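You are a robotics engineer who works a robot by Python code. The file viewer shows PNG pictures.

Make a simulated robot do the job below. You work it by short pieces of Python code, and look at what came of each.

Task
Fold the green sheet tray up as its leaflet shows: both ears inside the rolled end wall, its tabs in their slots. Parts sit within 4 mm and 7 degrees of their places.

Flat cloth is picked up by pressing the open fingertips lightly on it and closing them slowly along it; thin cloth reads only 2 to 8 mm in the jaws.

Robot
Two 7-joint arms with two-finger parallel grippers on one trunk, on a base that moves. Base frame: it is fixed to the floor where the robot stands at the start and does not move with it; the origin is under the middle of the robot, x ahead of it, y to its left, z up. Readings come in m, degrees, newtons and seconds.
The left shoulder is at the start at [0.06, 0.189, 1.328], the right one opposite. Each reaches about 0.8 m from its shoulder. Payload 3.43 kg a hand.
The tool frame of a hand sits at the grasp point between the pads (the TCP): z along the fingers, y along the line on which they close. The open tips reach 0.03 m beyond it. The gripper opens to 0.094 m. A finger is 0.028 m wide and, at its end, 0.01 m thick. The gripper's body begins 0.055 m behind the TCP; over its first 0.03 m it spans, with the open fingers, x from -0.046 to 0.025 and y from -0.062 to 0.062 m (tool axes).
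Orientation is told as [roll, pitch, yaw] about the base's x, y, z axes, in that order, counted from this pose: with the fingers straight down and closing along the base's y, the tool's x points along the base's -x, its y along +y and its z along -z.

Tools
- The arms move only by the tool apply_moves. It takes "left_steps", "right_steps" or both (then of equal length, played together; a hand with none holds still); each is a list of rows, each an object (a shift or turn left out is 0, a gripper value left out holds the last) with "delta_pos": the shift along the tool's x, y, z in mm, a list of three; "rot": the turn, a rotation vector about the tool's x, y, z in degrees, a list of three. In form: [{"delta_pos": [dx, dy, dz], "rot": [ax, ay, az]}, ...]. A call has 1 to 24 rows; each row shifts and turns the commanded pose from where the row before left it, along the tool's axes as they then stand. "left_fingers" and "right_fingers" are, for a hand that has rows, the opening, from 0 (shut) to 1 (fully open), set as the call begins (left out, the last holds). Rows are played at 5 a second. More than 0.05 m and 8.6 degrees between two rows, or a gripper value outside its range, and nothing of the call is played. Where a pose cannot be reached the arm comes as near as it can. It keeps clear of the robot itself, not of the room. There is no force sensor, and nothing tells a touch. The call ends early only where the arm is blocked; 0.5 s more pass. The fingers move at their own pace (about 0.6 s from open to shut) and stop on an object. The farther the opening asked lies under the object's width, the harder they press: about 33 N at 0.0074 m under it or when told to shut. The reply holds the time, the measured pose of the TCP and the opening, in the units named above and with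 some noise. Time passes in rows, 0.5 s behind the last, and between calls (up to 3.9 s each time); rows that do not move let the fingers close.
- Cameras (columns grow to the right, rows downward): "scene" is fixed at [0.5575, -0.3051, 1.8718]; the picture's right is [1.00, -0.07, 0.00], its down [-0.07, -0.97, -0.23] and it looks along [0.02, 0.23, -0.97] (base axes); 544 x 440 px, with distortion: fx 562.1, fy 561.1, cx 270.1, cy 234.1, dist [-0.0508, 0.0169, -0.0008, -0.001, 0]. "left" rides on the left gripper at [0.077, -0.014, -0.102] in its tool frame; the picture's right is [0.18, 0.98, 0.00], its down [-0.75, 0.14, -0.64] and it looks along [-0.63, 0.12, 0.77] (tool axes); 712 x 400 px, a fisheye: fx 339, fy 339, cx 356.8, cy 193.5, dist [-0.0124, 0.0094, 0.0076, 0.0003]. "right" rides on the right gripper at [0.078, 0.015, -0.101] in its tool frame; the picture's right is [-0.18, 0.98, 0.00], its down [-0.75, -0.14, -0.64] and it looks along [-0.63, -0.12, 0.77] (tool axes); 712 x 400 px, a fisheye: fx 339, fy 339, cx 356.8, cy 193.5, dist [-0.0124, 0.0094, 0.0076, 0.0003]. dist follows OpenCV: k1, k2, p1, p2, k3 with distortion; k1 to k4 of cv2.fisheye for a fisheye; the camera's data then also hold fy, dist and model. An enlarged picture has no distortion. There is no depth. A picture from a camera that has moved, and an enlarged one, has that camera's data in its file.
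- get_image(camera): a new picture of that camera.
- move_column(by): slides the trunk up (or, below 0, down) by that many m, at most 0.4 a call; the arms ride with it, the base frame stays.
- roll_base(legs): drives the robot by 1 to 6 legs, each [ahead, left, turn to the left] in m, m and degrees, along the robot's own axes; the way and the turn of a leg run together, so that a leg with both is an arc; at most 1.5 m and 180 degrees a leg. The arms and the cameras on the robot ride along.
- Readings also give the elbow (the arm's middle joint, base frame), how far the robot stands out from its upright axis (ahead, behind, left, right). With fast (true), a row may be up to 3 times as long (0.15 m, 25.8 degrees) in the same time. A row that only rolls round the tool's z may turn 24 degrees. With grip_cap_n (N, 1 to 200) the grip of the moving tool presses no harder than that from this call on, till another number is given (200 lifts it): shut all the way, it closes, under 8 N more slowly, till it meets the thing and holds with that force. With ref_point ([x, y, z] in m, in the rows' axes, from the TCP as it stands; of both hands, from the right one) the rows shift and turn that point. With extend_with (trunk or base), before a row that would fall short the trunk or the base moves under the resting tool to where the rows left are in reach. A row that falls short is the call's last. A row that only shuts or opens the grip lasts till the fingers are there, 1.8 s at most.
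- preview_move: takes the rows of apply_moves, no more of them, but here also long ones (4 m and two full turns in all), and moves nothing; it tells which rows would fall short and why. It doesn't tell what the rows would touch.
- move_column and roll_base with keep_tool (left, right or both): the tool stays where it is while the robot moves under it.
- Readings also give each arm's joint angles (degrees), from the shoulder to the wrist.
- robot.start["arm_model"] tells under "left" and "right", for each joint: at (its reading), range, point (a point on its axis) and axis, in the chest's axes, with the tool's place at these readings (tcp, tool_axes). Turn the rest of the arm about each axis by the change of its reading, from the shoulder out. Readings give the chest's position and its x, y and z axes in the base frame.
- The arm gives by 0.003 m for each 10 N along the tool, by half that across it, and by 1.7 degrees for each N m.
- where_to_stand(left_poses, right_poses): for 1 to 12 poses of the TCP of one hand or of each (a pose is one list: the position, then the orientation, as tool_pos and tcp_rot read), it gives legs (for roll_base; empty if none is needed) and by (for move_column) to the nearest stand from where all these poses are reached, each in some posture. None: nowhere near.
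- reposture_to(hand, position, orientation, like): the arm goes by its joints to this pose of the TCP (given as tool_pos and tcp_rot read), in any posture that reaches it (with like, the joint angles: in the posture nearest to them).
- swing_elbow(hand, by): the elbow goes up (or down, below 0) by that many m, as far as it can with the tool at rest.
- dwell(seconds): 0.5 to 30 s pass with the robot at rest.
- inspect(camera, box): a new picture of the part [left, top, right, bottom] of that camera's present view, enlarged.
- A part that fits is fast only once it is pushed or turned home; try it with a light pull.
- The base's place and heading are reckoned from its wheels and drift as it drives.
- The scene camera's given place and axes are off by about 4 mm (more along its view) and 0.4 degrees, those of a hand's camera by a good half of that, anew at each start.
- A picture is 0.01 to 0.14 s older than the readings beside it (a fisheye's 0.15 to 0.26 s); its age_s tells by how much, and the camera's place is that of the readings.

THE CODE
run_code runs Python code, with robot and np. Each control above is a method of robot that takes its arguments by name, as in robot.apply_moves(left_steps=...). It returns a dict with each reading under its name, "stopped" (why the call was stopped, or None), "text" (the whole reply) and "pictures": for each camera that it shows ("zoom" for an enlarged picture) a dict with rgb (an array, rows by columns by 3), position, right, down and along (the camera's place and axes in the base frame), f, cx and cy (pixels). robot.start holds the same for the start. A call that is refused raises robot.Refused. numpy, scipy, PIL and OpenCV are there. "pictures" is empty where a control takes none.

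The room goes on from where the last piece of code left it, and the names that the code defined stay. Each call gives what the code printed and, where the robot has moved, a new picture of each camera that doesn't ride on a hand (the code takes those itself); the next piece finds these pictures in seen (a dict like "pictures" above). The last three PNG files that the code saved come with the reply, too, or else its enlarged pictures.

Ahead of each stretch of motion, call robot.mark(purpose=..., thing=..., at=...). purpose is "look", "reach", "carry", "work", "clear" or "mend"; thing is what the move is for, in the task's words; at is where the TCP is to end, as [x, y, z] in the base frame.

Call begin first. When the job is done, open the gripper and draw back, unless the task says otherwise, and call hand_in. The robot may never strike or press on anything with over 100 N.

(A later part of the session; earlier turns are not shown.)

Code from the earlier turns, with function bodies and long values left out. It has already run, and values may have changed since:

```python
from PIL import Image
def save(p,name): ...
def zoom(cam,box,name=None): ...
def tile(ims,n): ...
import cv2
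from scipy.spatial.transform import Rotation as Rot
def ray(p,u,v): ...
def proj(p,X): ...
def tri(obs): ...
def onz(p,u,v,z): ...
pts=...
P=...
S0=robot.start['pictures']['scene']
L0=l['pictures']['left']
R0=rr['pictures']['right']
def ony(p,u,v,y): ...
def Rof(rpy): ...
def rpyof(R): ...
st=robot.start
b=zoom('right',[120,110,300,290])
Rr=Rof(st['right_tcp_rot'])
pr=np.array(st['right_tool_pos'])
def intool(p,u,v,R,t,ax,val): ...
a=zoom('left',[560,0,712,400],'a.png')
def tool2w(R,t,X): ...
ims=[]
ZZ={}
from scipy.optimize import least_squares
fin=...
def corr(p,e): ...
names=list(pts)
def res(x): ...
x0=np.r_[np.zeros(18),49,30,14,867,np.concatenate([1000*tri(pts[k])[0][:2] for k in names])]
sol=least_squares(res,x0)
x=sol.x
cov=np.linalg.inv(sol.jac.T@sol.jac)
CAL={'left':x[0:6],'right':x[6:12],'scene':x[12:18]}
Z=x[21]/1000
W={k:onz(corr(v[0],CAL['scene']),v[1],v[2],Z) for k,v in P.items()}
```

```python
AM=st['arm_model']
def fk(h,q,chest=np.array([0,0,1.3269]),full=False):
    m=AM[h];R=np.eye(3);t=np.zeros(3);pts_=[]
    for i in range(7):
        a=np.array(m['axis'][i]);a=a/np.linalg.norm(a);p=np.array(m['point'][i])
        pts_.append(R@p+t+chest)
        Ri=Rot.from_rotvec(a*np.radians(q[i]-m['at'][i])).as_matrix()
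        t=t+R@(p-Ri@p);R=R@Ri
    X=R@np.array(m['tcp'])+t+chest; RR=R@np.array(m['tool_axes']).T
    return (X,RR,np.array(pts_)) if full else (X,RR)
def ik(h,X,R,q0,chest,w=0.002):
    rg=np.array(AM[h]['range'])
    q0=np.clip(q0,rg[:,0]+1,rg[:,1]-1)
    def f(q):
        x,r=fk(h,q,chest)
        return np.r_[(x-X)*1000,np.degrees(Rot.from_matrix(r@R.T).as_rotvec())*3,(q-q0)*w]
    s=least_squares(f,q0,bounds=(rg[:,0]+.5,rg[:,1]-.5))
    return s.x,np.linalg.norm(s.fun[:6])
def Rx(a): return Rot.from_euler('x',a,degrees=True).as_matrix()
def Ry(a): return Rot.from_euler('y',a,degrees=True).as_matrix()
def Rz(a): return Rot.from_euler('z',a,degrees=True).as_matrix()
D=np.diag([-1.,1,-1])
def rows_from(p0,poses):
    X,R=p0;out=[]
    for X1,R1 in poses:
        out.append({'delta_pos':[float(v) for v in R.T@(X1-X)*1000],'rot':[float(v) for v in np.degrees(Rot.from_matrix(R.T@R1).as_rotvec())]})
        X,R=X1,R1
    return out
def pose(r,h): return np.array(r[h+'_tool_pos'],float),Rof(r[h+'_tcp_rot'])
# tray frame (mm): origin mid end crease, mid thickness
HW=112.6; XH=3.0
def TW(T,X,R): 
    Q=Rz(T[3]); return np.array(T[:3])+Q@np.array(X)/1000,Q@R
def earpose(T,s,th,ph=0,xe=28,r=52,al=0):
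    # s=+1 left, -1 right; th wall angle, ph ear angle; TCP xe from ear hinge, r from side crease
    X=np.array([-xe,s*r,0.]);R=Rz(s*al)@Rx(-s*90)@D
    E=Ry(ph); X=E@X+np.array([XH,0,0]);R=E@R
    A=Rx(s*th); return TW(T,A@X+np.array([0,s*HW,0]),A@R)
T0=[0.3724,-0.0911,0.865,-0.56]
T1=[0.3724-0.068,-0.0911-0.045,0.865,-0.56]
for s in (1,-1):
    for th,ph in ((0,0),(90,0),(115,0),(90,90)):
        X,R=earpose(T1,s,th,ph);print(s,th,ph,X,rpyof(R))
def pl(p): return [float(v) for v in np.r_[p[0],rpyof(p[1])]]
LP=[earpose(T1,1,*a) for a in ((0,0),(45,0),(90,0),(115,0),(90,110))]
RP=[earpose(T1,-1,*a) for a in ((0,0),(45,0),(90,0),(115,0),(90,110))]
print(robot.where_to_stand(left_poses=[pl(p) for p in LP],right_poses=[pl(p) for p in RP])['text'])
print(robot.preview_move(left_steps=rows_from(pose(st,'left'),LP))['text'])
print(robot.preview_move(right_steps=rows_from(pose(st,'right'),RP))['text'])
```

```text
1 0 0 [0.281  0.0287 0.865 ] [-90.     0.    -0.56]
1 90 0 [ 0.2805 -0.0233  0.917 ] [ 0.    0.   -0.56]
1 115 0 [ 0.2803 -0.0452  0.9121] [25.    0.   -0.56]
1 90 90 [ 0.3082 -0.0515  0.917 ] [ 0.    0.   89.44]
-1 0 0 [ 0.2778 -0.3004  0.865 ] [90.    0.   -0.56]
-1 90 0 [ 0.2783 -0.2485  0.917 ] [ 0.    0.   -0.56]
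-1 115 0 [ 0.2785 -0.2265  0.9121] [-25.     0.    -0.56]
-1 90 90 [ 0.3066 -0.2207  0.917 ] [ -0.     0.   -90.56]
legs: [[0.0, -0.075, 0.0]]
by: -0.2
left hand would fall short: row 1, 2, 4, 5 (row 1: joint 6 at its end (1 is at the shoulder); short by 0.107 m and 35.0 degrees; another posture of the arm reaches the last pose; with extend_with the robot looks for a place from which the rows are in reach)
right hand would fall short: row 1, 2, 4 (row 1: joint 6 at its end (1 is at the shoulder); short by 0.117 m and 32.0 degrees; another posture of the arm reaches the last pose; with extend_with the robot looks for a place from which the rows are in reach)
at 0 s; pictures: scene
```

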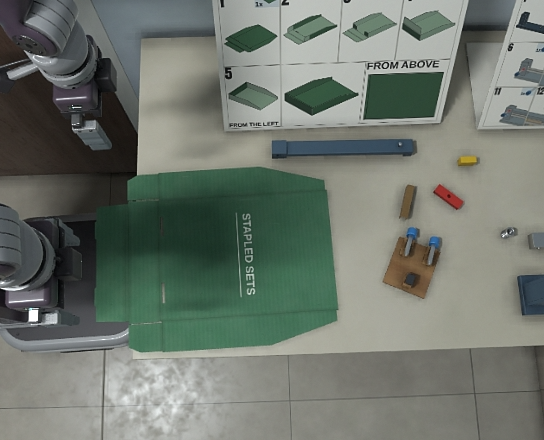

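```python
T1=[0.3724-0.060,-0.0911-0.035,0.865,-0.56]
ch=np.array([-0.04,-0.126,1.3269])
for h,s in (('left',1),('right',-1)):
    q=np.array([s*20,60,22,110,-s*0,-20,0.]); 
    for th,ph in ((90,0),(60,0),(30,0),(0,0),(45,0),(90,0),(115,0),(90,0),(90,55),(90,110)):
        X,R=earpose(T1,s,th,ph,xe=29,al=8); q0=q.copy(); q0[2]=22
        q,e=ik(h,X,R,q0,ch,w=np.array([1,1,30,1,1,1,1])*0.002); pp=fk(h,q,ch,True)[2]
        print(h,th,ph,q.round(0),round(e,1),'elbow',pp[3].round(3),'wrist',pp[5].round(3))
robot.mark(purpose='reach',thing='green sheet tray',at=[0.266,-0.297,1.17])
r=robot.roll_base(legs=[[-0.04,-0.126,0]]); print(r['text'])
```

```text
left 90 0 [-18.  61.  22. 114.   5. -25.  12.] 0.0 elbow [ 0.305 -0.028  1.388] wrist [ 0.259 -0.013  1.12 ]
left 60 0 [ 12.  68.  22. 110. -58. -37.  42.] 0.0 elbow [0.318 0.127 1.352] wrist [0.26  0.115 1.086]
left 30 0 [  31.   84.   22.   85. -106.  -57.   73.] 0.0 elbow [0.277 0.217 1.265] wrist [0.261 0.208 0.992]
left 0 0 [  36.  113.   22.   38. -119.  -93.   96.] 0.0 elbow [0.207 0.203 1.129] wrist [0.261 0.242 0.865]
left 45 0 [ 23.  75.  22.  99. -86. -44.  59.] 0.0 elbow [0.3   0.185 1.315] wrist [0.261 0.167 1.045]
left 90 0 [-18.  61.  22. 114.   5. -25.  12.] 0.0 elbow [ 0.305 -0.028  1.388] wrist [ 0.259 -0.013  1.12 ]
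left 115 0 [-38.  65.  22. 101.  92. -25. -55.] 0.0 elbow [ 0.26  -0.122  1.369] wrist [ 0.258 -0.121  1.096]
left 90 0 [-18.  61.  22. 114.   5. -25.  12.] 0.0 elbow [ 0.305 -0.028  1.388] wrist [ 0.259 -0.013  1.12 ]
left 90 55 [-25.  60.  22. 107.  37. -13.  43.] 0.0 elbow [ 0.29  -0.064  1.393] wrist [ 0.283 -0.06   1.12 ]
left 90 110 [-22.  61.  22.  95. 139.  -9.  -8.] 0.0 elbow [ 0.297 -0.052  1.389] wrist [ 0.336 -0.068  1.12 ]
right 90 0 [-18.  61.  22. 115.   6. -26.  13.] 0.0 elbow [ 0.305 -0.222  1.388] wrist [ 0.257 -0.238  1.12 ]
right 60 0 [ 12.  68.  22. 111. -57. -38.  41.] 0.0 elbow [ 0.318 -0.379  1.351] wrist [ 0.256 -0.366  1.086]
right 30 0 [  32.   85.   22.   86. -105.  -56.   72.] 0.0 elbow [ 0.275 -0.472  1.264] wrist [ 0.255 -0.459  0.993]
right 0 0 [  37.  112.   22.   40. -119.  -93.   95.] 0.0 elbow [ 0.207 -0.457  1.131] wrist [ 0.254 -0.493  0.865]
right 45 0 [ 24.  75.  22. 100. -84. -45.  57.] 0.0 elbow [ 0.299 -0.438  1.314] wrist [ 0.255 -0.418  1.045]
right 90 0 [-18.  61.  22. 115.   6. -26.  13.] 0.0 elbow [ 0.305 -0.222  1.388] wrist [ 0.257 -0.238  1.12 ]
right 115 0 [-38.  65.  22. 101.  94. -25. -55.] 0.0 elbow [ 0.26  -0.129  1.369] wrist [ 0.258 -0.131  1.096]
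right 90 0 [-18.  61.  22. 115.   6. -26.  13.] 0.0 elbow [ 0.305 -0.222  1.388] wrist [ 0.257 -0.238  1.12 ]
right 90 55 [-25.  60.  22. 107.  37. -13.  44.] 0.0 elbow [ 0.29  -0.187  1.393] wrist [ 0.282 -0.191  1.12 ]
right 90 110 [-22.  61.  22.  96. 139.  -9.  -6.] 0.0 elbow [ 0.297 -0.2    1.39 ] wrist [ 0.334 -0.185  1.12 ]
time: 1.8
left_tool_pos: [0.2991, -0.0439, 1.1335]
left_tcp_rot: [0.2, -0.1, -0.1]
left_gripper_width: 0.0938
left_joint angles: [-20.3, 15.5, 24.3, 119.9, 0.1, 20.2, 20.2]
left_elbow: [0.1799, 0.0015, 1.5811]
right_tool_pos: [0.2647, -0.2994, 1.1696]
right_tcp_rot: [0.1, 0.1, 0.0]
right_gripper_width: 0.094
right_joint angles: [-4.3, 4.2, 21.9, 132.0, 0.1, 22.0, 4.2]
right_elbow: [0.1313, -0.3069, 1.615]
trunk travel left (down, up): [-0.9, 0.09]
robot x, y, heading: [-0.0408, -0.127, -0.4]
stands out: [0.39, 0.255, 0.271, 0.262]
chest position: [-0.0412, -0.1291, 1.3277]
chest axes: [[1.0, -0.0005, -0.0005], [0.0005, 1.0, 0.002], [0.0005, -0.002, 1.0]]
at 2 s; pictures: scene
```

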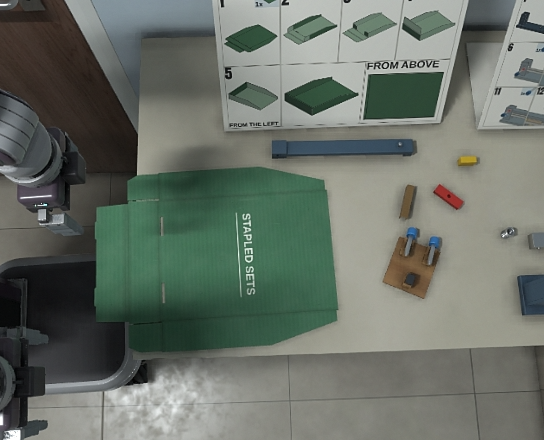

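```python
T0=[0.3724,-0.0911,0.865,-0.56]
Q=Rz(T0[3]); M={k:(Q.T@(v-np.array(T0[:3]))*1000) for k,v in W.items()}
for k,v in M.items(): print(k,v[:2].round(1),end='; ')
def model(T,thL=0,thR=0,phL=0,phR=0,a=0,b=0,c=0,zt=0.9):
    polys=[]
    polys.append(np.array([[0,HW,zt],[317,HW,zt],[317,-HW,zt],[0,-HW,zt]]))
    for s in (1,-1):
        polys.append(np.array([[4.4,s*43.6,zt],[9,s*43.6,zt],[9,s*80.2,zt],[4.4,s*80.2,zt]]))
    for s,th,ph in ((1,thL,phL),(-1,thR,phR)):
        A=Rx(s*th);o=np.array([0,s*HW,0])
        polys.append(np.array([[XH,0,zt],[XH,s*54,zt],[194.3,s*54,zt],[313.6,s*19,zt],[313.6,0,zt]])@A.T+o)
        e=np.array([[0,s*2.7,zt],[0,s*52,zt],[-40.5,s*52,zt],[-59,s*42.4,zt],[-59,s*2.7,zt]])
        polys.append((e@Ry(ph).T+[XH,0,0])@A.T+o)
    A=Ry(a);polys.append(np.array([[0,HW,zt],[-55.5,113.9,zt],[-55.5,-113.9,zt],[0,-HW,zt]])@A.T)
    o=A@[-55.5,0,0];A=Ry(a+b);polys.append(np.array([[0,109.2,zt],[-5.8,109.2,zt],[-5.8,-109.2,zt],[0,-109.2,zt]])@A.T+o)
    o=o+A@[-5.8,0,0];A=Ry(a+b+c)
    f=[[0,109.2],[-52.9,106.1],[-52.9,79],[-55.9,77],[-55.9,46.8],[-52.9,45]]
    f=f+[[x,-y] for x,y in f[::-1]]
    polys.append(np.array([[x,y,zt] for x,y in f])@A.T+o)
    return [np.array(T[:3])+p@Rz(T[3]).T/1000 for p in polys]
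def overlay(p,polys,gam=0.7,col=(255,40,40)):
    im=(255*(np.array(p['rgb'])/255.)**gam).astype('uint8').copy()
    for pg in polys:
        for i in range(len(pg)):
            n=max(2,int(np.linalg.norm(pg[i]-pg[i-1])/0.003))
            X=np.linspace(pg[i-1],pg[i],n)
            X=X[(X-p['position'])@p['along']>0.01]
            if len(X)==0: continue
            for u,v in proj(p,X):
                if abs(u)<5000 and abs(v)<5000: cv2.circle(im,(int(round(u)),int(round(v))),1,col,-1) if im.shape[0]>600 else cv2.line(im,(int(round(u)),int(round(v))),(int(round(u)),int(round(v))),col)
    return im
def cz(cam,box): return corr(zoom(cam,box),CAL[cam])
def full(cam): return corr(robot.get_image(camera=cam)['pictures'][cam],CAL[cam])
def aim(cam,X,half):
    p=full(cam);u,v=proj(p,X)[0];H,Wd=p['rgb'].shape[:2]
    u=min(max(u,half),Wd-half);v=min(max(v,half),H-half)
    return cz(cam,[int(u-half),int(v-half),int(u+half),int(v+half)])
a=aim('left',[0.33,-0.09,0.865],130);b=aim('right',[0.33,-0.12,0.865],110)
Image.fromarray(tile([overlay(a,model(T0)),overlay(b,model(T0))],2)).save('a.png')
```

```text
flapL [-114.4  105.9]; flapR [-114.  -106.3]; tabL_a [-117.6   76.7]; tabL_b [-117.3   45.9]; tabR_a [-117.3  -47.3]; tabR_b [-117.1  -77.3]; cr2L [-61.6 108.6]; cr1L [-55.7 109.1]; cr2R [ -61.  -109.3]; cr1R [ -55.4 -109.7]; wallL_top [-55.6 114. ]; wallL_base [ -0.1 112.6]; wallR_top [ -55.4 -113.7]; wallR_base [   0.  -112.5]; earL_in [-56.  115.4]; earL_out1 [-56.2 154.9]; earL_out2 [-37.8 164.1]; earL_root_out [  2.6 164.2]; sideL_near [  2.6 166.4]; earL_root_in [  2.5 114.6]; earR_in [ -55.8 -116.1]; earR_out1 [ -56.1 -155.1]; earR_out2 [ -35.8 -165.1]; earR_root_out [   3.4 -165.3]; sideR_near [   3.4 -166.9]; earR_root_in [   2.8 -116. ]; slotL1 [ 4.4 80.1]; slotL2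 [ 9.  79.8]; slotL3 [ 8.7 43.3]; slotL4 [ 4.1 43.6]; slotR1 [  4.3 -43.6]; slotR2 [  8.8 -43.5]; slotR3 [  8.8 -80.2]; slotR4 [  4.3 -80.4]; sideL_kink [193.9 166.7]; sideL_far [313.4 131.7]; sideL_farroot [313.4 112.8]; floorL_far [316.8 112.6]; sideR_kink [ 194.8 -167. ]; sideR_far [ 313.7 -131.9]; sideR_farroot [ 313.9 -113. ]; floorR_far [ 317.2 -112.8]; tabcorner [ -49.8 -175.5]; tabedge [-37.9 195.7]; tabedge2 [ 351.  -190.3];
at 2 s; pictures: a.png
```

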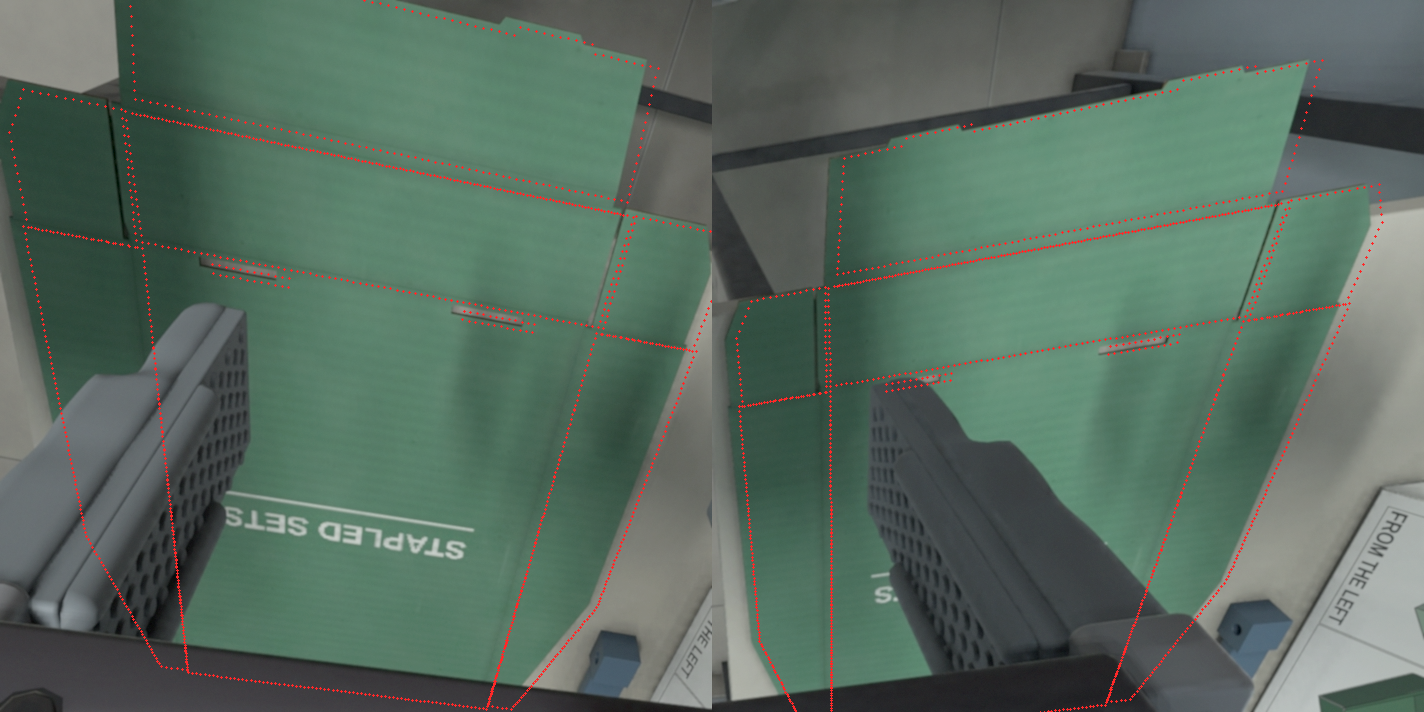

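```python
obs=[(a,647,60,[-114.2,106.1]),(a,9,78,[-56,-155]),(a,10,216,[3,-166.7]),(a,200,256,[4.4,-80.2]),(a,522,318,[4.4,80.2]),(a,453,304,[4.4,43.6]),(a,626,209,[-56,115.3]),(a,108,99,[-56,-115.5]),(a,592,599,[194.3,166.7]),
(b,829-712,157,[-114.2,-106.1]),(b,1309-712,61,[-114.2,106.1]),(b,1365-712,183,[-56,155]),(b,1099-712,348,[4.4,43.6]),(b,1168-712,336,[4.4,80.2]),(b,815-712,290,[-56,-115.5]),(b,1218-712,580,[194.3,166.7])]
def fitT(obs,Tg,fixz=False):
    def f(x):
        T=[x[0],x[1],Tg[2] if fixz else x[2],x[3]]
        return np.concatenate([proj(p,TW(T,[m[0],m[1],m[2] if len(m)>2 else 0.9],D)[0])[0]-[u,v] for p,u,v,m in obs])
    s=least_squares(f,Tg,x_scale=[.001,.001,.001,.2]); print('res',s.fun.round(1)); return list(s.x)
Tn=fitT(obs,T0);print(Tn)
Tn2=fitT(obs,T0,True);print(Tn2)
```

```text
res [-1.7  0.8  0.2  2.5 -0.2  2.5  0.   1.3  1.6  0.2 -0.2  0.9 -1.1  0.9 -0.9  2.1 -3.9  4.6  2.4 -1.7 -1.  -2.8  0.4  0.2 -0.  -3.6 -0.1 -3.1 -1.5
 -5.1 -1.  -1.8]
[np.float64(0.37068951627430324), np.float64(-0.09695249218219217), np.float64(0.8640023859269593), np.float64(-0.6666826484486787)]
res [-1.5  0.7 -1.4  2.5 -1.6  2.8 -0.9  1.7  1.5  0.7 -0.5  1.3 -1.   1.1 -2.2  2.1 -3.9  5.4  2.6 -1.7  0.4 -3.1  1.9  0.2  0.7 -3.2  0.7 -2.8 -1.4
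 -4.8 -0.2 -1.1]
[np.float64(0.370539668079301), np.float64(-0.09706912220682445), np.float64(-0.08119411447114526), np.float64(-0.6616792915816289)]
at 2 s; pictures: none, as the robot has not moved
```

```python
from scipy.interpolate import PchipInterpolator
TA=[0.3706,-0.0970,0.8645,-0.66]
DR=Rz(TA[3]-T0[3]); Dt=np.array([TA[0],TA[1],0])-DR@np.array([T0[0],T0[1],0])+[0,0,-0.0005]
def sfix(p):
    q=corr(p,CAL['scene']);q['position']=DR@q['position']+Dt
    for k in ('right','down','along'): q[k]=DR@q[k]
    return q
def cz(cam,box): return sfix(zoom(cam,box)) if cam=='scene' else corr(zoom(cam,box),CAL[cam])
def full(cam):
    p=robot.get_image(camera=cam)['pictures'][cam]
    return sfix(p) if cam=='scene' else corr(p,CAL[cam])
def ease(n,k=0.5):
    u=np.arange(1,n+1)/n; return (1-k)*u+k*(3*u**2-2*u**3)
def path(wps,n,k=0.5):
    R0_=wps[0][1]
    V=np.array([np.r_[X,Rot.from_matrix(R@R0_.T).as_rotvec()] for X,R in wps])
    d=np.maximum(np.linalg.norm(np.diff(V[:,:3],axis=0),axis=1)/0.05,np.degrees(np.linalg.norm(np.diff(V[:,3:],axis=0),axis=1))/8.6)+1e-6
    s=np.r_[0,np.cumsum(d)]/d.sum(); f=PchipInterpolator(s,V)
    return [(v[:3],Rot.from_rotvec(v[3:]).as_matrix()@R0_) for v in f(ease(n,k))]
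def chk(rows): return round(max(np.linalg.norm(x['delta_pos']) for x in rows),1),round(max(np.linalg.norm(x['rot']) for x in rows),1)
def sh(p,d): return p[0]+p[1]@np.array(d)/1000,p[1]
def wsh(p,d): return p[0]+np.array(d)/1000,p[1]
CMD={h:pose(r,h) for h in ('left','right')}
T1=[TA[0]-0.060,TA[1]-0.030,TA[2],TA[3]]
flapgrip=TW(TA,[-97,-107,0],Rz(-15)@Rx(90)@D)
preR=sh(flapgrip,[0,0,-45])
wR=[CMD['right'],(np.array([0.255,-0.285,1.03]),Ry(-14)@D),(np.array([0.258,-0.275,0.93]),Rx(40)@Ry(-15)@D),preR]
gL=earpose(T1,1,0,0,xe=29,al=8); preL=sh(gL,[0,0,-42])
wL=[CMD['left'],(np.array([0.275,0.0,1.0]),Ry(-14)@D),(np.array([0.272,0.05,0.925]),Rx(-40)@Ry(-11)@D),preL]
pR=path(wR,24);pL=path(wL,24)
rR=rows_from(CMD['right'],pR);rL=rows_from(CMD['left'],pL);print(chk(rR),chk(rL),preR[0],preL[0])
pv=robot.preview_move(left_steps=rL,right_steps=rR);print(pv['text']);print(pv.keys())
ch=np.array(r['chest position'])
for h,pp_ in (('left',pL),('right',pR)):
    q=np.array(r[h+'_joint angles'])
    for i,(X,R) in enumerate(pp_):
        q0=q.copy();q0[2]=22;q,e=ik(h,X,R,q0,ch,w=np.array([1,1,30,1,1,1,1])*0.002)
        if i%2: print(h,i,X.round(3),q.round(0),round(e,1))
```

```text
(np.float64(25.4), np.float64(7.8)) (np.float64(25.9), np.float64(7.8)) [ 0.2602 -0.2462  0.8645] [0.2811 0.0795 0.8645]
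left hand would fall short: row 6, 8, 9, 10, 11, 12, 13, 14, 15, 16, 17, 18, 19, 20, 21, 22, 23 (row 6: joint 3 at its end (1 is at the shoulder); short by 0.017 m and 1.0 degrees; another posture of the arm reaches the last pose; with extend_with the robot looks for a place from which the rows are in reach)
right hand would fall short: row 5, 8, 9, 10, 11, 12, 13, 14, 15, 16, 17, 18, 19, 20, 21, 22, 23 (row 5: joint 2 at its end (1 is at the shoulder); short by 0.017 m and 2.0 degrees; another posture of the arm reaches the last pose; with extend_with the robot looks for a place from which the rows are in reach)
dict_keys(['stopped', 'text', 'left hand would fall short', 'right hand would fall short', 'pictures'])
left 1 [ 0.291 -0.032  1.094] [-20.  23.  22. 127. -27.   4.  47.] 0.0
left 3 [ 0.282 -0.018  1.046] [-19.  34.  22. 131.  12. -17.   7.] 0.0
left 5 [ 0.275 -0.002  1.004] [-17.  45.  22. 132.   7. -33.  10.] 0.0
left 7 [0.274 0.014 0.976] [ -9.  52.  22. 130.  -3. -38.  12.] 0.0
left 9 [0.273 0.03  0.954] [  7.  58.  22. 125. -28. -40.  18.] 0.0
left 11 [0.272 0.043 0.936] [ 23.  65.  22. 116. -61. -39.  34.] 0.0
left 13 [0.272 0.054 0.918] [ 32.  72.  22. 104. -88. -43.  53.] 0.0
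left 15 [0.273 0.062 0.902] [  38.   80.   22.   90. -107.  -52.   69.] 0.0
left 17 [0.275 0.07  0.889] [  41.   89.   22.   75. -119.  -64.   80.] 0.0
left 19 [0.277 0.075 0.878] [  43.   98.   22.   60. -124.  -76.   88.] 0.0
left 21 [0.279 0.078 0.87 ] [  43.  107.   22.   44. -126.  -88.   95.] 0.0
left 23 [0.281 0.08  0.864] [  43.  116.   22.   27. -125.  -99.  102.] 0.0
right 1 [ 0.261 -0.295  1.129] [ -6.  12.  22. 137.  -5.   4.  11.] 0.0
right 3 [ 0.257 -0.29   1.08 ] [ -8.  25.  22. 141.   4. -18.   3.] 0.0
right 5 [ 0.255 -0.285  1.034] [-10.  39.  22. 140.   4. -35.   6.] 0.0
right 7 [ 0.255 -0.282  0.998] [ -6.  49.  22. 136.  -4. -42.  10.] 0.0
right 9 [ 0.256 -0.28   0.968] [  6.  57.  22. 131. -24. -47.  16.] 0.0
right 11 [ 0.257 -0.277  0.943] [ 19.  66.  22. 122. -50. -48.  25.] 0.0
right 13 [ 0.258 -0.273  0.922] [ 27.  75.  22. 111. -71. -50.  38.] 0.0
right 15 [ 0.259 -0.268  0.903] [ 32.  83.  22. 100. -87. -55.  50.] 0.0
right 17 [ 0.259 -0.262  0.888] [ 34.  91.  22.  88. -98. -63.  61.] 0.0
right 19 [ 0.26  -0.256  0.877] [  35.   99.   22.   76. -104.  -72.   69.] 0.0
right 21 [ 0.26  -0.251  0.869] [  35.  106.   22.   66. -107.  -80.   75.] 0.0
right 23 [ 0.26  -0.246  0.865] [  34.  111.   22.   57. -108.  -87.   80.] 0.0
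at 2 s; pictures: scene
```

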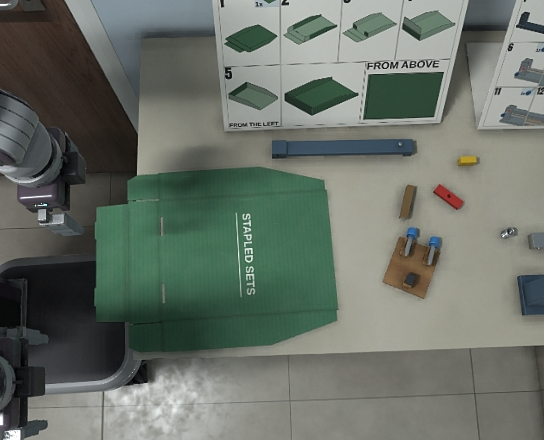

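```python
def pv(h,poses,p0=None):
    t=robot.preview_move(**{h+'_steps':rows_from(p0 or CMD[h],poses)})['text'];return t[:330]
for h in ('left','right'):
    X,R=CMD[h]
    print(h,'down',pv(h,[(X+[0,0,-0.02*i],R) for i in range(1,15)]))
    print(h,'down fwd',pv(h,[(X+[0.005*i,0,-0.02*i],R) for i in range(1,15)]))
    print(h,'pitch',pv(h,[(X,Ry(-5*i)@R) for i in range(1,12)]))
    print(h,'pitch fwd',pv(h,[(X+[0.02*i,0,0],Ry(-5*i)@R) for i in range(1,12)]))
print(pv('left',pL));print(pv('right',pR))
```

```text
left down every row is in reach
left down fwd every row is in reach
left pitch left hand would fall short: row 10 (row 10: joint 2, 7 at its end (1 is at the shoulder); short by 0.001 m and 4.0 degrees; the last pose is in reach with the trunk moved by -0.05 m; with extend_with the robot looks for a place from which the rows are in reach)
left pitch fwd every row is in reach
right down every row is in reach
right down fwd every row is in reach
right pitch right hand would fall short: row 7, 8, 9, 10, 11 (row 7: the arm would meet the robot's body; short by 0.001 m and 4.0 degrees; no clear posture reaches the last pose from here; it does with the base 0.0 m ahead and 0.1 to the left; it does with the tool turned by [-17.0, 0.0, -25.0] degrees about the base axes; with extend_with
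right pitch fwd right hand would fall short: row 7, 11 (row 7: joint 2 at its end (1 is at the shoulder); short by 0.017 m and 4.0 degrees; another posture of the arm reaches the last pose; with extend_with the robot looks for a place from which the rows are in reach)
left hand would fall short: row 6, 8, 9, 10, 11, 12, 13, 14, 15, 16, 17, 18, 19, 20, 21, 22, 23 (row 6: joint 3 at its end (1 is at the shoulder); short by 0.017 m and 1.0 degrees; another posture of the arm reaches the last pose; with extend_with the robot looks for a place from which the rows are in reach)
right hand would fall short: row 5, 8, 9, 10, 11, 12, 13, 14, 15, 16, 17, 18, 19, 20, 21, 22, 23 (row 5: joint 2 at its end (1 is at the shoulder); short by 0.017 m and 2.0 degrees; another posture of the arm reaches the last pose; with extend_with the robot looks for a place from which the rows are in reach)
at 2 s; pictures: scene
```

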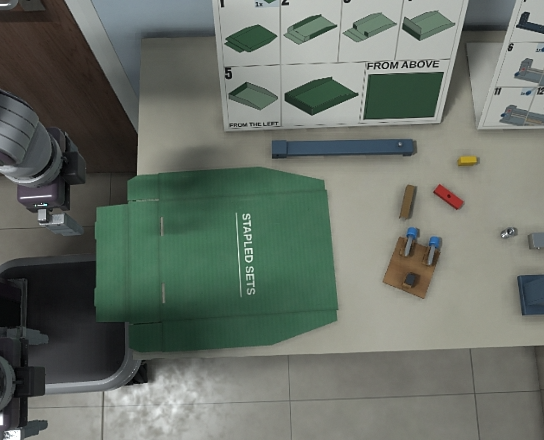

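```python
for h,pre,s in (('left',preL,-1),('right',preR,1)):
    X,R=CMD[h]
    for zz,xx,pit in ((1.0,0.29,0),(0.95,0.29,0),(0.95,0.27,-10),(1.0,0.25,-10),(0.95,0.25,0)):
        w=[CMD[h],(np.array([xx,X[1],zz]),Ry(pit)@D),pre]
        pp_=path(w,24,0.2);print(h,zz,xx,pit,chk(rows_from(CMD[h],pp_)),pv(h,pp_)[:200])
for h,q1 in (('left',[43,116,22,27,-125,-99,102]),('right',[34,111,22,57,-108,-87,80])):
    q0=np.array(r[h+'_joint angles'])
    for u in np.linspace(0,1,11):
        X,R,pp=fk(h,q0+(np.array(q1)-q0)*u,ch,True);print(h,round(u,1),X.round(3),'tip',(X+R[:,2]*.03).round(3),'wrist',pp[5].round(3),'elb',pp[3].round(3))
```

```text
left 1.0 0.29 0 (np.float64(28.4), np.float64(7.1)) left hand would fall short: row 24 (row 24: the arm would meet the robot's body; short by 0.008 m and 6.0 degrees; another posture of the arm reaches the last pose; with extend_with the robot looks fo
left 0.95 0.29 0 (np.float64(32.8), np.float64(7.4)) left hand would fall short: row 24 (row 24: the arm would meet the robot's body; short by 0.004 m and 3.0 degrees; another posture of the arm reaches the last pose; with extend_with the robot looks fo
left 0.95 0.27 -10 (np.float64(33.0), np.float64(7.5)) left hand would fall short: row 10, 11, 12, 13, 14, 15, 16, 17, 18, 19, 20, 21, 22, 23, 24 (row 10: joint 3, 7 at its end (1 is at the shoulder); short by 0.01 m and 3.0 degrees; another posture of th
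left 1.0 0.25 -10 (np.float64(29.2), np.float64(7.1)) left hand would fall short: row 9, 10, 11, 12, 13, 14, 15, 16, 17, 18, 19, 20, 21, 22, 23, 24 (row 9: joint 3, 7 at its end (1 is at the shoulder); short by 0.013 m and 2.0 degrees; another posture of
left 0.95 0.25 0 (np.float64(33.4), np.float64(7.5)) left hand would fall short: row 24 (row 24: the arm would meet the robot's body; short by 0.004 m and 3.0 degrees; another posture of the arm reaches the last pose; with extend_with the robot looks fo
right 1.0 0.29 0 (np.float64(31.1), np.float64(7.4)) every row is in reach
right 0.95 0.29 0 (np.float64(35.4), np.float64(7.8)) every row is in reach
right 0.95 0.27 -10 (np.float64(35.1), np.float64(7.7)) right hand would fall short: row 6, 9, 10, 11, 12, 13, 14, 15, 16, 17, 18, 19, 20, 21, 22, 23, 24 (row 6: joint 3 at its end (1 is at the shoulder); short by 0.011 m and 1.0 degrees; another posture o
right 1.0 0.25 -10 (np.float64(30.8), np.float64(7.4)) right hand would fall short: row 6, 8, 9, 10, 11, 12, 13, 14, 15, 16, 17, 18, 19, 20, 21, 22, 23, 24 (row 6: joint 2, 3 at its end (1 is at the shoulder); short by 0.009 m and 1.0 degrees; another pos
right 0.95 0.25 0 (np.float64(35.4), np.float64(7.8)) every row is in reach
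left 0.0 [ 0.297 -0.043  1.135] tip [ 0.297 -0.043  1.105] wrist [ 0.296 -0.043  1.34 ] elb [0.177 0.001 1.581]
left 0.1 [ 0.386 -0.025  1.105] tip [ 0.392 -0.026  1.075] wrist [ 0.343 -0.021  1.305] elb [0.223 0.009 1.548]
left 0.2 [ 0.46  -0.005  1.075] tip [ 0.472 -0.007  1.048] wrist [0.383 0.011 1.264] elb [0.262 0.027 1.508]
left 0.3 [0.516 0.015 1.045] tip [0.531 0.01  1.02 ] wrist [0.411 0.051 1.218] elb [0.292 0.054 1.463]
left 0.4 [0.548 0.034 1.014] tip [0.565 0.025 0.992] wrist [0.427 0.096 1.168] elb [0.31  0.086 1.414]
left 0.5 [0.555 0.05  0.982] tip [0.573 0.037 0.963] wrist [0.429 0.143 1.115] elb [0.316 0.12  1.362]
left 0.6 [0.537 0.063 0.951] tip [0.555 0.045 0.935] wrist [0.416 0.187 1.061] elb [0.309 0.153 1.309]
left 0.7 [0.496 0.073 0.921] tip [0.512 0.051 0.909] wrist [0.391 0.226 1.007] elb [0.29  0.181 1.256]
left 0.8 [0.437 0.079 0.896] tip [0.449 0.053 0.887] wrist [0.354 0.257 0.956] elb [0.26  0.202 1.206]
left 0.9 [0.363 0.081 0.877] tip [0.371 0.052 0.873] wrist [0.308 0.276 0.908] elb [0.223 0.213 1.159]
left 1.0 [0.282 0.079 0.866] tip [0.286 0.05  0.866] wrist [0.257 0.283 0.865] elb [0.181 0.212 1.117]
right 0.0 [ 0.262 -0.299  1.171] tip [ 0.262 -0.299  1.141] wrist [ 0.262 -0.299  1.376] elb [ 0.129 -0.309  1.614]
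right 0.1 [ 0.329 -0.322  1.14 ] tip [ 0.333 -0.323  1.111] wrist [ 0.301 -0.315  1.343] elb [ 0.181 -0.316  1.588]
right 0.2 [ 0.386 -0.34   1.105] tip [ 0.394 -0.34   1.076] wrist [ 0.332 -0.336  1.302] elb [ 0.226 -0.33   1.553]
right 0.3 [ 0.43  -0.349  1.064] tip [ 0.441 -0.348  1.036] wrist [ 0.354 -0.36   1.254] elb [ 0.262 -0.348  1.511]
right 0.4 [ 0.458 -0.351  1.021] tip [ 0.472 -0.346  0.995] wrist [ 0.365 -0.385  1.2  ] elb [ 0.289 -0.37   1.462]
right 0.5 [ 0.467 -0.345  0.978] tip [ 0.482 -0.335  0.954] wrist [ 0.365 -0.41   1.143] elb [ 0.304 -0.394  1.408]
right 0.6 [ 0.458 -0.332  0.938] tip [ 0.473 -0.317  0.916] wrist [ 0.353 -0.431  1.083] elb [ 0.307 -0.416  1.352]
right 0.7 [ 0.429 -0.314  0.904] tip [ 0.444 -0.294  0.887] wrist [ 0.33  -0.447  1.024] elb [ 0.299 -0.434  1.295]
right 0.8 [ 0.385 -0.292  0.88 ] tip [ 0.398 -0.268  0.867] wrist [ 0.297 -0.456  0.967] elb [ 0.281 -0.448  1.239]
right 0.9 [ 0.328 -0.269  0.867] tip [ 0.339 -0.242  0.86 ] wrist [ 0.255 -0.455  0.913] elb [ 0.253 -0.454  1.186]
right 1.0 [ 0.263 -0.248  0.866] tip [ 0.271 -0.219  0.866] wrist [ 0.207 -0.445  0.865] elb [ 0.217 -0.452  1.138]
at 2 s; pictures: scene
```

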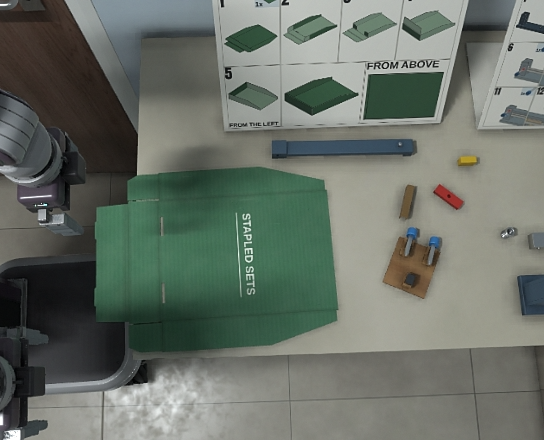

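```python
def pv(h,poses,p0=None,n=420):
    t=robot.preview_move(**{h+'_steps':rows_from(p0 or CMD[h],poses)})['text'];return t[:n]
for h,s in (('left',1),('right',-1)):
    X,R=CMD[h]
    for al in (8,):
        e=lambda th,ph=0: earpose(T1,s,th,ph,xe=29,al=al)
        pre=sh(e(0),[0,0,-42])
        w=[(np.array([0.27,X[1],0.97]),D),e(0) if h=='left' else preR]
        seq=w+[e(0)]+[e(t) for t in (15,30,45,60,75,90,100,110,120,105,90)]+[e(90,p) for p in (20,40,60,80,100,115,90)]
        print(h,len(seq),pv(h,seq))
X,R=CMD['left']
for d in (42,35,25):
    print(d,pv('left',[(np.array([0.27,X[1],0.97]),D),sh(gL,[0,0,-d])]))
print(pv('left',[(np.array([0.27,X[1],0.97]),D),wsh(gL,[-45,0,0])]))
```

```text
left 21 left hand would fall short: row 2 (row 2: the arm would meet the robot's body; short by 0.004 m and 3.0 degrees; another posture of the arm reaches the last pose; with extend_with the robot looks for a place from which the rows are in reach)
right 21 right hand would fall short: row 12 (row 12: the arm would meet the other arm; short by 0.005 m and 5.0 degrees; another posture of the arm reaches the last pose; with extend_with the robot looks for a place from which the rows are in reach)
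42 left hand would fall short: row 2 (row 2: the arm would meet the robot's body; short by 0.007 m and 4.0 degrees; another posture of the arm reaches the last pose; with extend_with the robot looks for a place from which the rows are in reach)
35 left hand would fall short: row 2 (row 2: the arm would meet the robot's body; short by 0.007 m and 4.0 degrees; another posture of the arm reaches the last pose; with extend_with the robot looks for a place from which the rows are in reach)
25 left hand would fall short: row 2 (row 2: the arm would meet the robot's body; short by 0.006 m and 4.0 degrees; another posture of the arm reaches the last pose; with extend_with the robot looks for a place from which the rows are in reach)
every row is in reach
at 2 s; pictures: scene
```

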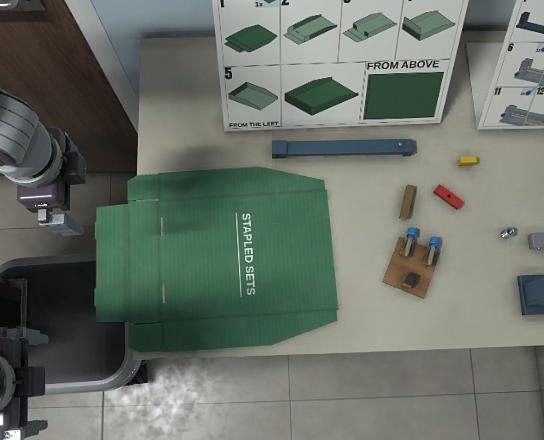

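```python
for dz in (0.04,0.06,0.08,0.10):
  for h,s in (('left',1),('right',-1)):
    X,R=CMD[h]
    e=lambda th,ph=0: earpose(T1,s,th,ph,xe=29,al=8)
    w=[(np.array([0.27,X[1],0.96]),D),preL if h=='left' else preR]
    seq=w+[e(0)]+[e(t) for t in (15,30,45,60,75,90,100,110,115,105,90)]+[e(90,p) for p in (20,40,60,80,100,115,90)]
    seq=[wsh(p,[0,0,dz*1000]) for p in seq]
    print(dz,h,pv(h,seq,n=160))
```

```text
0.04 left every row is in reach
0.04 right right hand would fall short: row 12 (row 12: the arm would meet the other arm; short by 0.003 m and 4.0 degrees; another posture of the arm reaches the last pos
0.06 left every row is in reach
0.06 right every row is in reach
0.08 left every row is in reach
0.08 right every row is in reach
0.1 left left hand would fall short: row 2, 3, 4, 5, 9 (row 2: joint 6 at its end (1 is at the shoulder); short by 0.055 m and 32.0 degrees; another posture of the arm r
0.1 right right hand would fall short: row 2, 3, 4, 5, 9 (row 2: joint 6 at its end (1 is at the shoulder); short by 0.039 m and 32.0 degrees; another posture of the arm
at 2 s; pictures: scene
```

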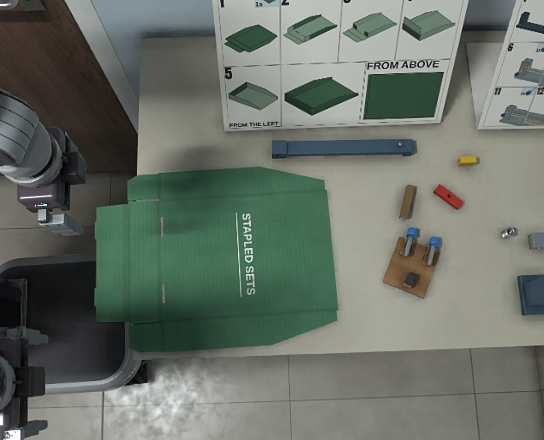

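```python
from scipy.spatial import cKDTree
def box(x0,x1,y0,y1,z0,z1,st_=4):
    g=[np.linspace(a,b,max(2,int(abs(b-a)/st_)+1)) for a,b in ((x0,x1),(y0,y1),(z0,z1))]
    P_=np.stack(np.meshgrid(*g,indexing='ij'),-1).reshape(-1,3)
    m=np.zeros(len(P_),bool)
    for i,(a,b) in enumerate(((x0,x1),(y0,y1),(z0,z1))): m|=np.isclose(P_[:,i],a)|np.isclose(P_[:,i],b)
    return P_[m]
def handpts(h,w,part='all'):
    g=w/2;F=[]
    for s in (1,-1): F+=[box(-14,14,s*g,s*(g+11),8,30,3),box(-14,14,s*g,s*(g+18),-55,8,4)]
    B=[box(-46,25,-62,62,-85,-55,6),box(-40,40,-55,55,-140,-85,8),box(-52,52,-52,52,-250,-140,10),box(58,98,-35,35,-125,-85,6)]
    return np.vstack({'all':F+B,'fin':F,'body':B}[part])/1000
def fillpoly(pg,st_=0.002):
    o=pg[0];n=np.cross(pg[1]-pg[0],pg[-1]-pg[0]);n/=np.linalg.norm(n);e1=(pg[1]-o)/np.linalg.norm(pg[1]-o);e2=np.cross(n,e1)
    q=np.stack([(pg-o)@e1,(pg-o)@e2],1);lo=q.min(0);im=np.zeros(((np.ptp(q,axis=0)/st_)[::-1]+2).astype(int),'uint8')
    cv2.fillPoly(im,[np.round((q-lo)/st_).astype('int32')],1);v,u=np.nonzero(im)
    return o+np.outer(u*st_+lo[0],e1)+np.outer(v*st_+lo[1],e2)
TC=DR@W['tabcorner']+Dt; TE=DR@W['tabedge']+Dt; TF=DR@W['tabedge2']+Dt
ex=(TF-TC)/np.linalg.norm(TF-TC);ey=(TE-TC)/np.linalg.norm(TE-TC)
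def dtable(X):
    u=(X-TC)@ex;v=(X-TC)@ey;zt=TA[2]-0.001
    d=np.stack([-u,np.maximum(-v,v-0.635),np.maximum(X[:,2]-zt,zt-0.1-X[:,2])],1)
    return (np.linalg.norm(np.maximum(d,0),axis=1)+np.minimum(d.max(1),0)).min()*1000
def clear(h,poses,w,polys,part='all'):
    tr=cKDTree(np.vstack([fillpoly(p) for p in polys]));H=handpts(h,w,part)
    return np.array([[tr.query(H@R.T+X)[0].min()*1000,dtable(H@R.T+X)] for X,R in poses]).round(0).T
robot.mark(purpose='reach',thing='green sheet tray',at=[0.265,-0.299,1.115])
r=robot.move_column(by=-0.055);print(r['text'])
CMD={h:pose(r,h) for h in ('left','right')}
wL=[CMD['left'],(np.array([0.27,-0.02,0.955]),D),(np.array([0.275,0.05,0.915]),Rx(-45)@Ry(-4)@D),preL]
wR=[CMD['right'],(np.array([0.26,-0.29,0.955]),D),(np.array([0.257,-0.275,0.905]),Rx(45)@Ry(-7)@D),preR]
pR=path(wR,22,0.3);pL=path(wL,22,0.3)
rR=rows_from(CMD['right'],pR);rL=rows_from(CMD['left'],pL);print(chk(rR),chk(rL))
print(robot.preview_move(left_steps=rL,right_steps=rR)['text'])
print(clear('left',pL,28,model(TA)));print(clear('right',pR,28,model(TA)))
```

```text
time: 3.0
left_tool_pos: [0.2984, -0.0414, 1.079]
left_tcp_rot: [-0.1, -0.1, 0.0]
left_gripper_width: 0.0938
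left_joint angles: [-20.3, 15.6, 24.2, 119.9, 0.1, 20.3, 20.1]
left_elbow: [0.1797, 0.0042, 1.5259]
right_tool_pos: [0.2642, -0.2974, 1.1154]
right_tcp_rot: [0.0, 0.1, 0.0]
right_gripper_width: 0.094
right_joint angles: [-4.3, 4.0, 22.0, 131.9, 0.0, 22.1, 4.2]
right_elbow: [0.131, -0.3094, 1.559]
trunk travel left (down, up): [-0.845, 0.145]
robot x, y, heading: [-0.0407, -0.1268, -0.4]
stands out: [0.39, 0.255, 0.273, 0.261]
chest position: [-0.0404, -0.1266, 1.2721]
chest axes: [[1.0, -0.0004, -0.0006], [0.0004, 1.0, 0.0003], [0.0006, -0.0003, 1.0]]
(np.float64(32.7), np.float64(8.2)) (np.float64(30.5), np.float64(7.8))
every row is in reach
[[156. 127.  98.  74.  59.  51.  44.  38.  34.  33.  33.  30.  26.  24.  22.  21.  21.  20.  20.  20.  21.  21.]
 [160. 132. 107.  88.  76.  71.  66.  61.  57.  53.  50.  47.  45.  39.  29.  22.  21.  20.  20.  19.  19.  19.]]
[[194. 163. 131. 103.  82.  70.  63.  59.  56.  53.  52.  47.  43.  40.  38.  37.  33.  29.  25.  22.  20.  17.]
 [196. 165. 133. 106.  85.  74.  67.  62.  59.  54.  50.  47.  45.  44.  44.  43.  43.  42.  42.  41.  40.  39.]]
at 3 s; pictures: scene
```

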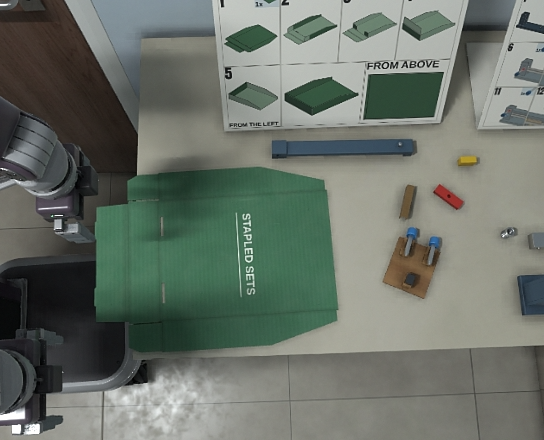

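```python
def go(L=None,R=None,lf=None,rf=None,show=True,**kw):
    global r
    a={}
    if L is not None: a['left_steps']=rows_from(CMD['left'],L)
    if R is not None: a['right_steps']=rows_from(CMD['right'],R)
    p=robot.preview_move(**a)['text']
    if 'every row' not in p and not kw.pop('force',False):
        print('NOT PLAYED',p);return False
    kw.pop('force',None)
    if lf is not None: a['left_fingers']=lf
    if rf is not None: a['right_fingers']=rf
    r=robot.apply_moves(**a,**kw)
    if L is not None: CMD['left']=L[-1]
    if R is not None: CMD['right']=R[-1]
    if r['stopped']: print('STOPPED',r['text'])
    if show: status()
    return not r['stopped']
def status():
    for h in ('left','right'):
        X,R=pose(r,h);print(h,X,r[h+'_tcp_rot'],'err mm',((X-CMD[h][0])*1000).round(1),'deg',np.degrees(Rot.from_matrix(R@CMD[h][1].T).as_rotvec()).round(1),'w',r[h+'_gripper_width'],r[h+'_joint angles'],'elb',r[h+'_elbow'])
    print('t',r['time'],'chest',r['chest position'])
robot.mark(purpose='reach',thing='end flap and left ear of the green sheet tray',at=list(preR[0]))
go(pL,pR,0.3,0.3)
a=aim('left',[0.33,0.0,0.865],130);b=aim('right',[0.28,-0.2,0.865],130)
Image.fromarray(tile([overlay(a,model(TA)),overlay(b,model(TA))],2)).save('a.png')
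```

```text
left [0.2805 0.0795 0.8636] [-90.1, 0.1, 7.3] err mm [-0.6 -0.  -0.9] deg [-0.1  0.1 -0. ] w 0.0284 [43.4, 109.0, 0.4, 70.9, -126.0, -89.9, 89.8] elb [0.2292, 0.2581, 1.138]
right [ 0.2608 -0.2451  0.8631] [90.0, 0.0, -15.8] err mm [ 0.6  1.1 -1.4] deg [-0.   0.  -0.1] w 0.028 [34.7, 102.8, 15.4, 80.4, -108.0, -84.1, 72.2] elb [0.2466, -0.4736, 1.1306]
t 8.6 chest [-0.0398, -0.1264, 1.2721]
at 9 s; pictures: scene, a.png
```

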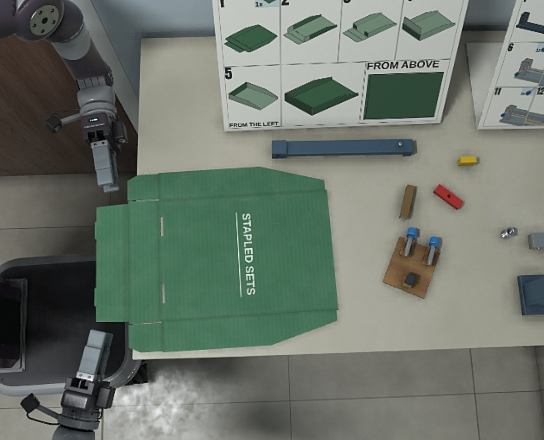

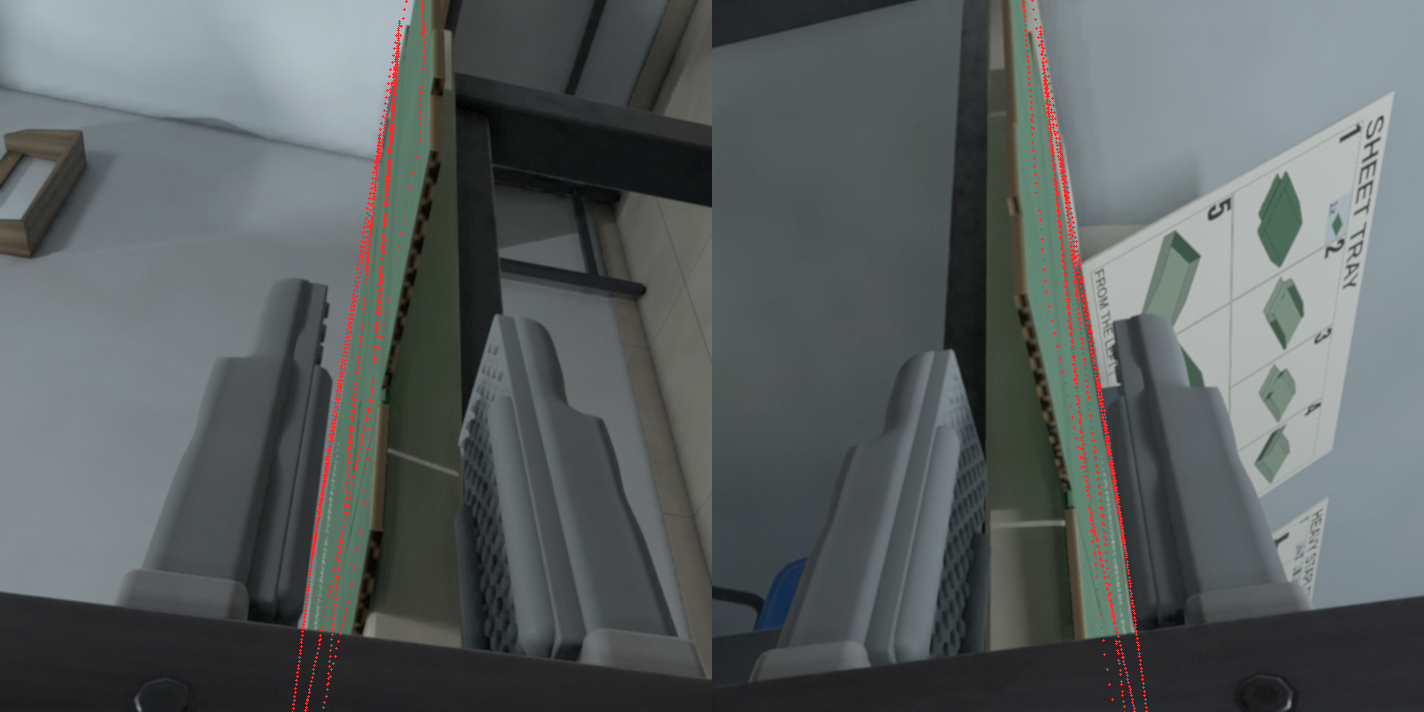

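```python
def zat(p,u,v,m,T=None):
    T=T or TA
    X=TW(T,[m[0],m[1],0],D)[0];o,d=ray(p,u,v)
    t=((X[:2]-o[:2])@d[:2])/(d[:2]@d[:2]);Y=o+t*d
    return round(Y[2]*1000,1),round(np.linalg.norm(Y[:2]-X[:2])*1000,1)
def gam(p,g=0.7): return (255*(np.array(p['rgb'])/255.)**g).astype('uint8')
a1=aim('left',TW(TA,[-56,155,-4],D)[0],45);a2=aim('left',TW(TA,[-114,106,-4],D)[0],45)
b1=aim('right',TW(TA,[-56,-155,-4],D)[0],45);b2=aim('right',TW(TA,[-114,-106,-4],D)[0],45)
Image.fromarray(tile([gam(x) for x in (a1,a2,b1,b2)],2)).save('a.png')
```

```text
at 9 s; pictures: a.png
```

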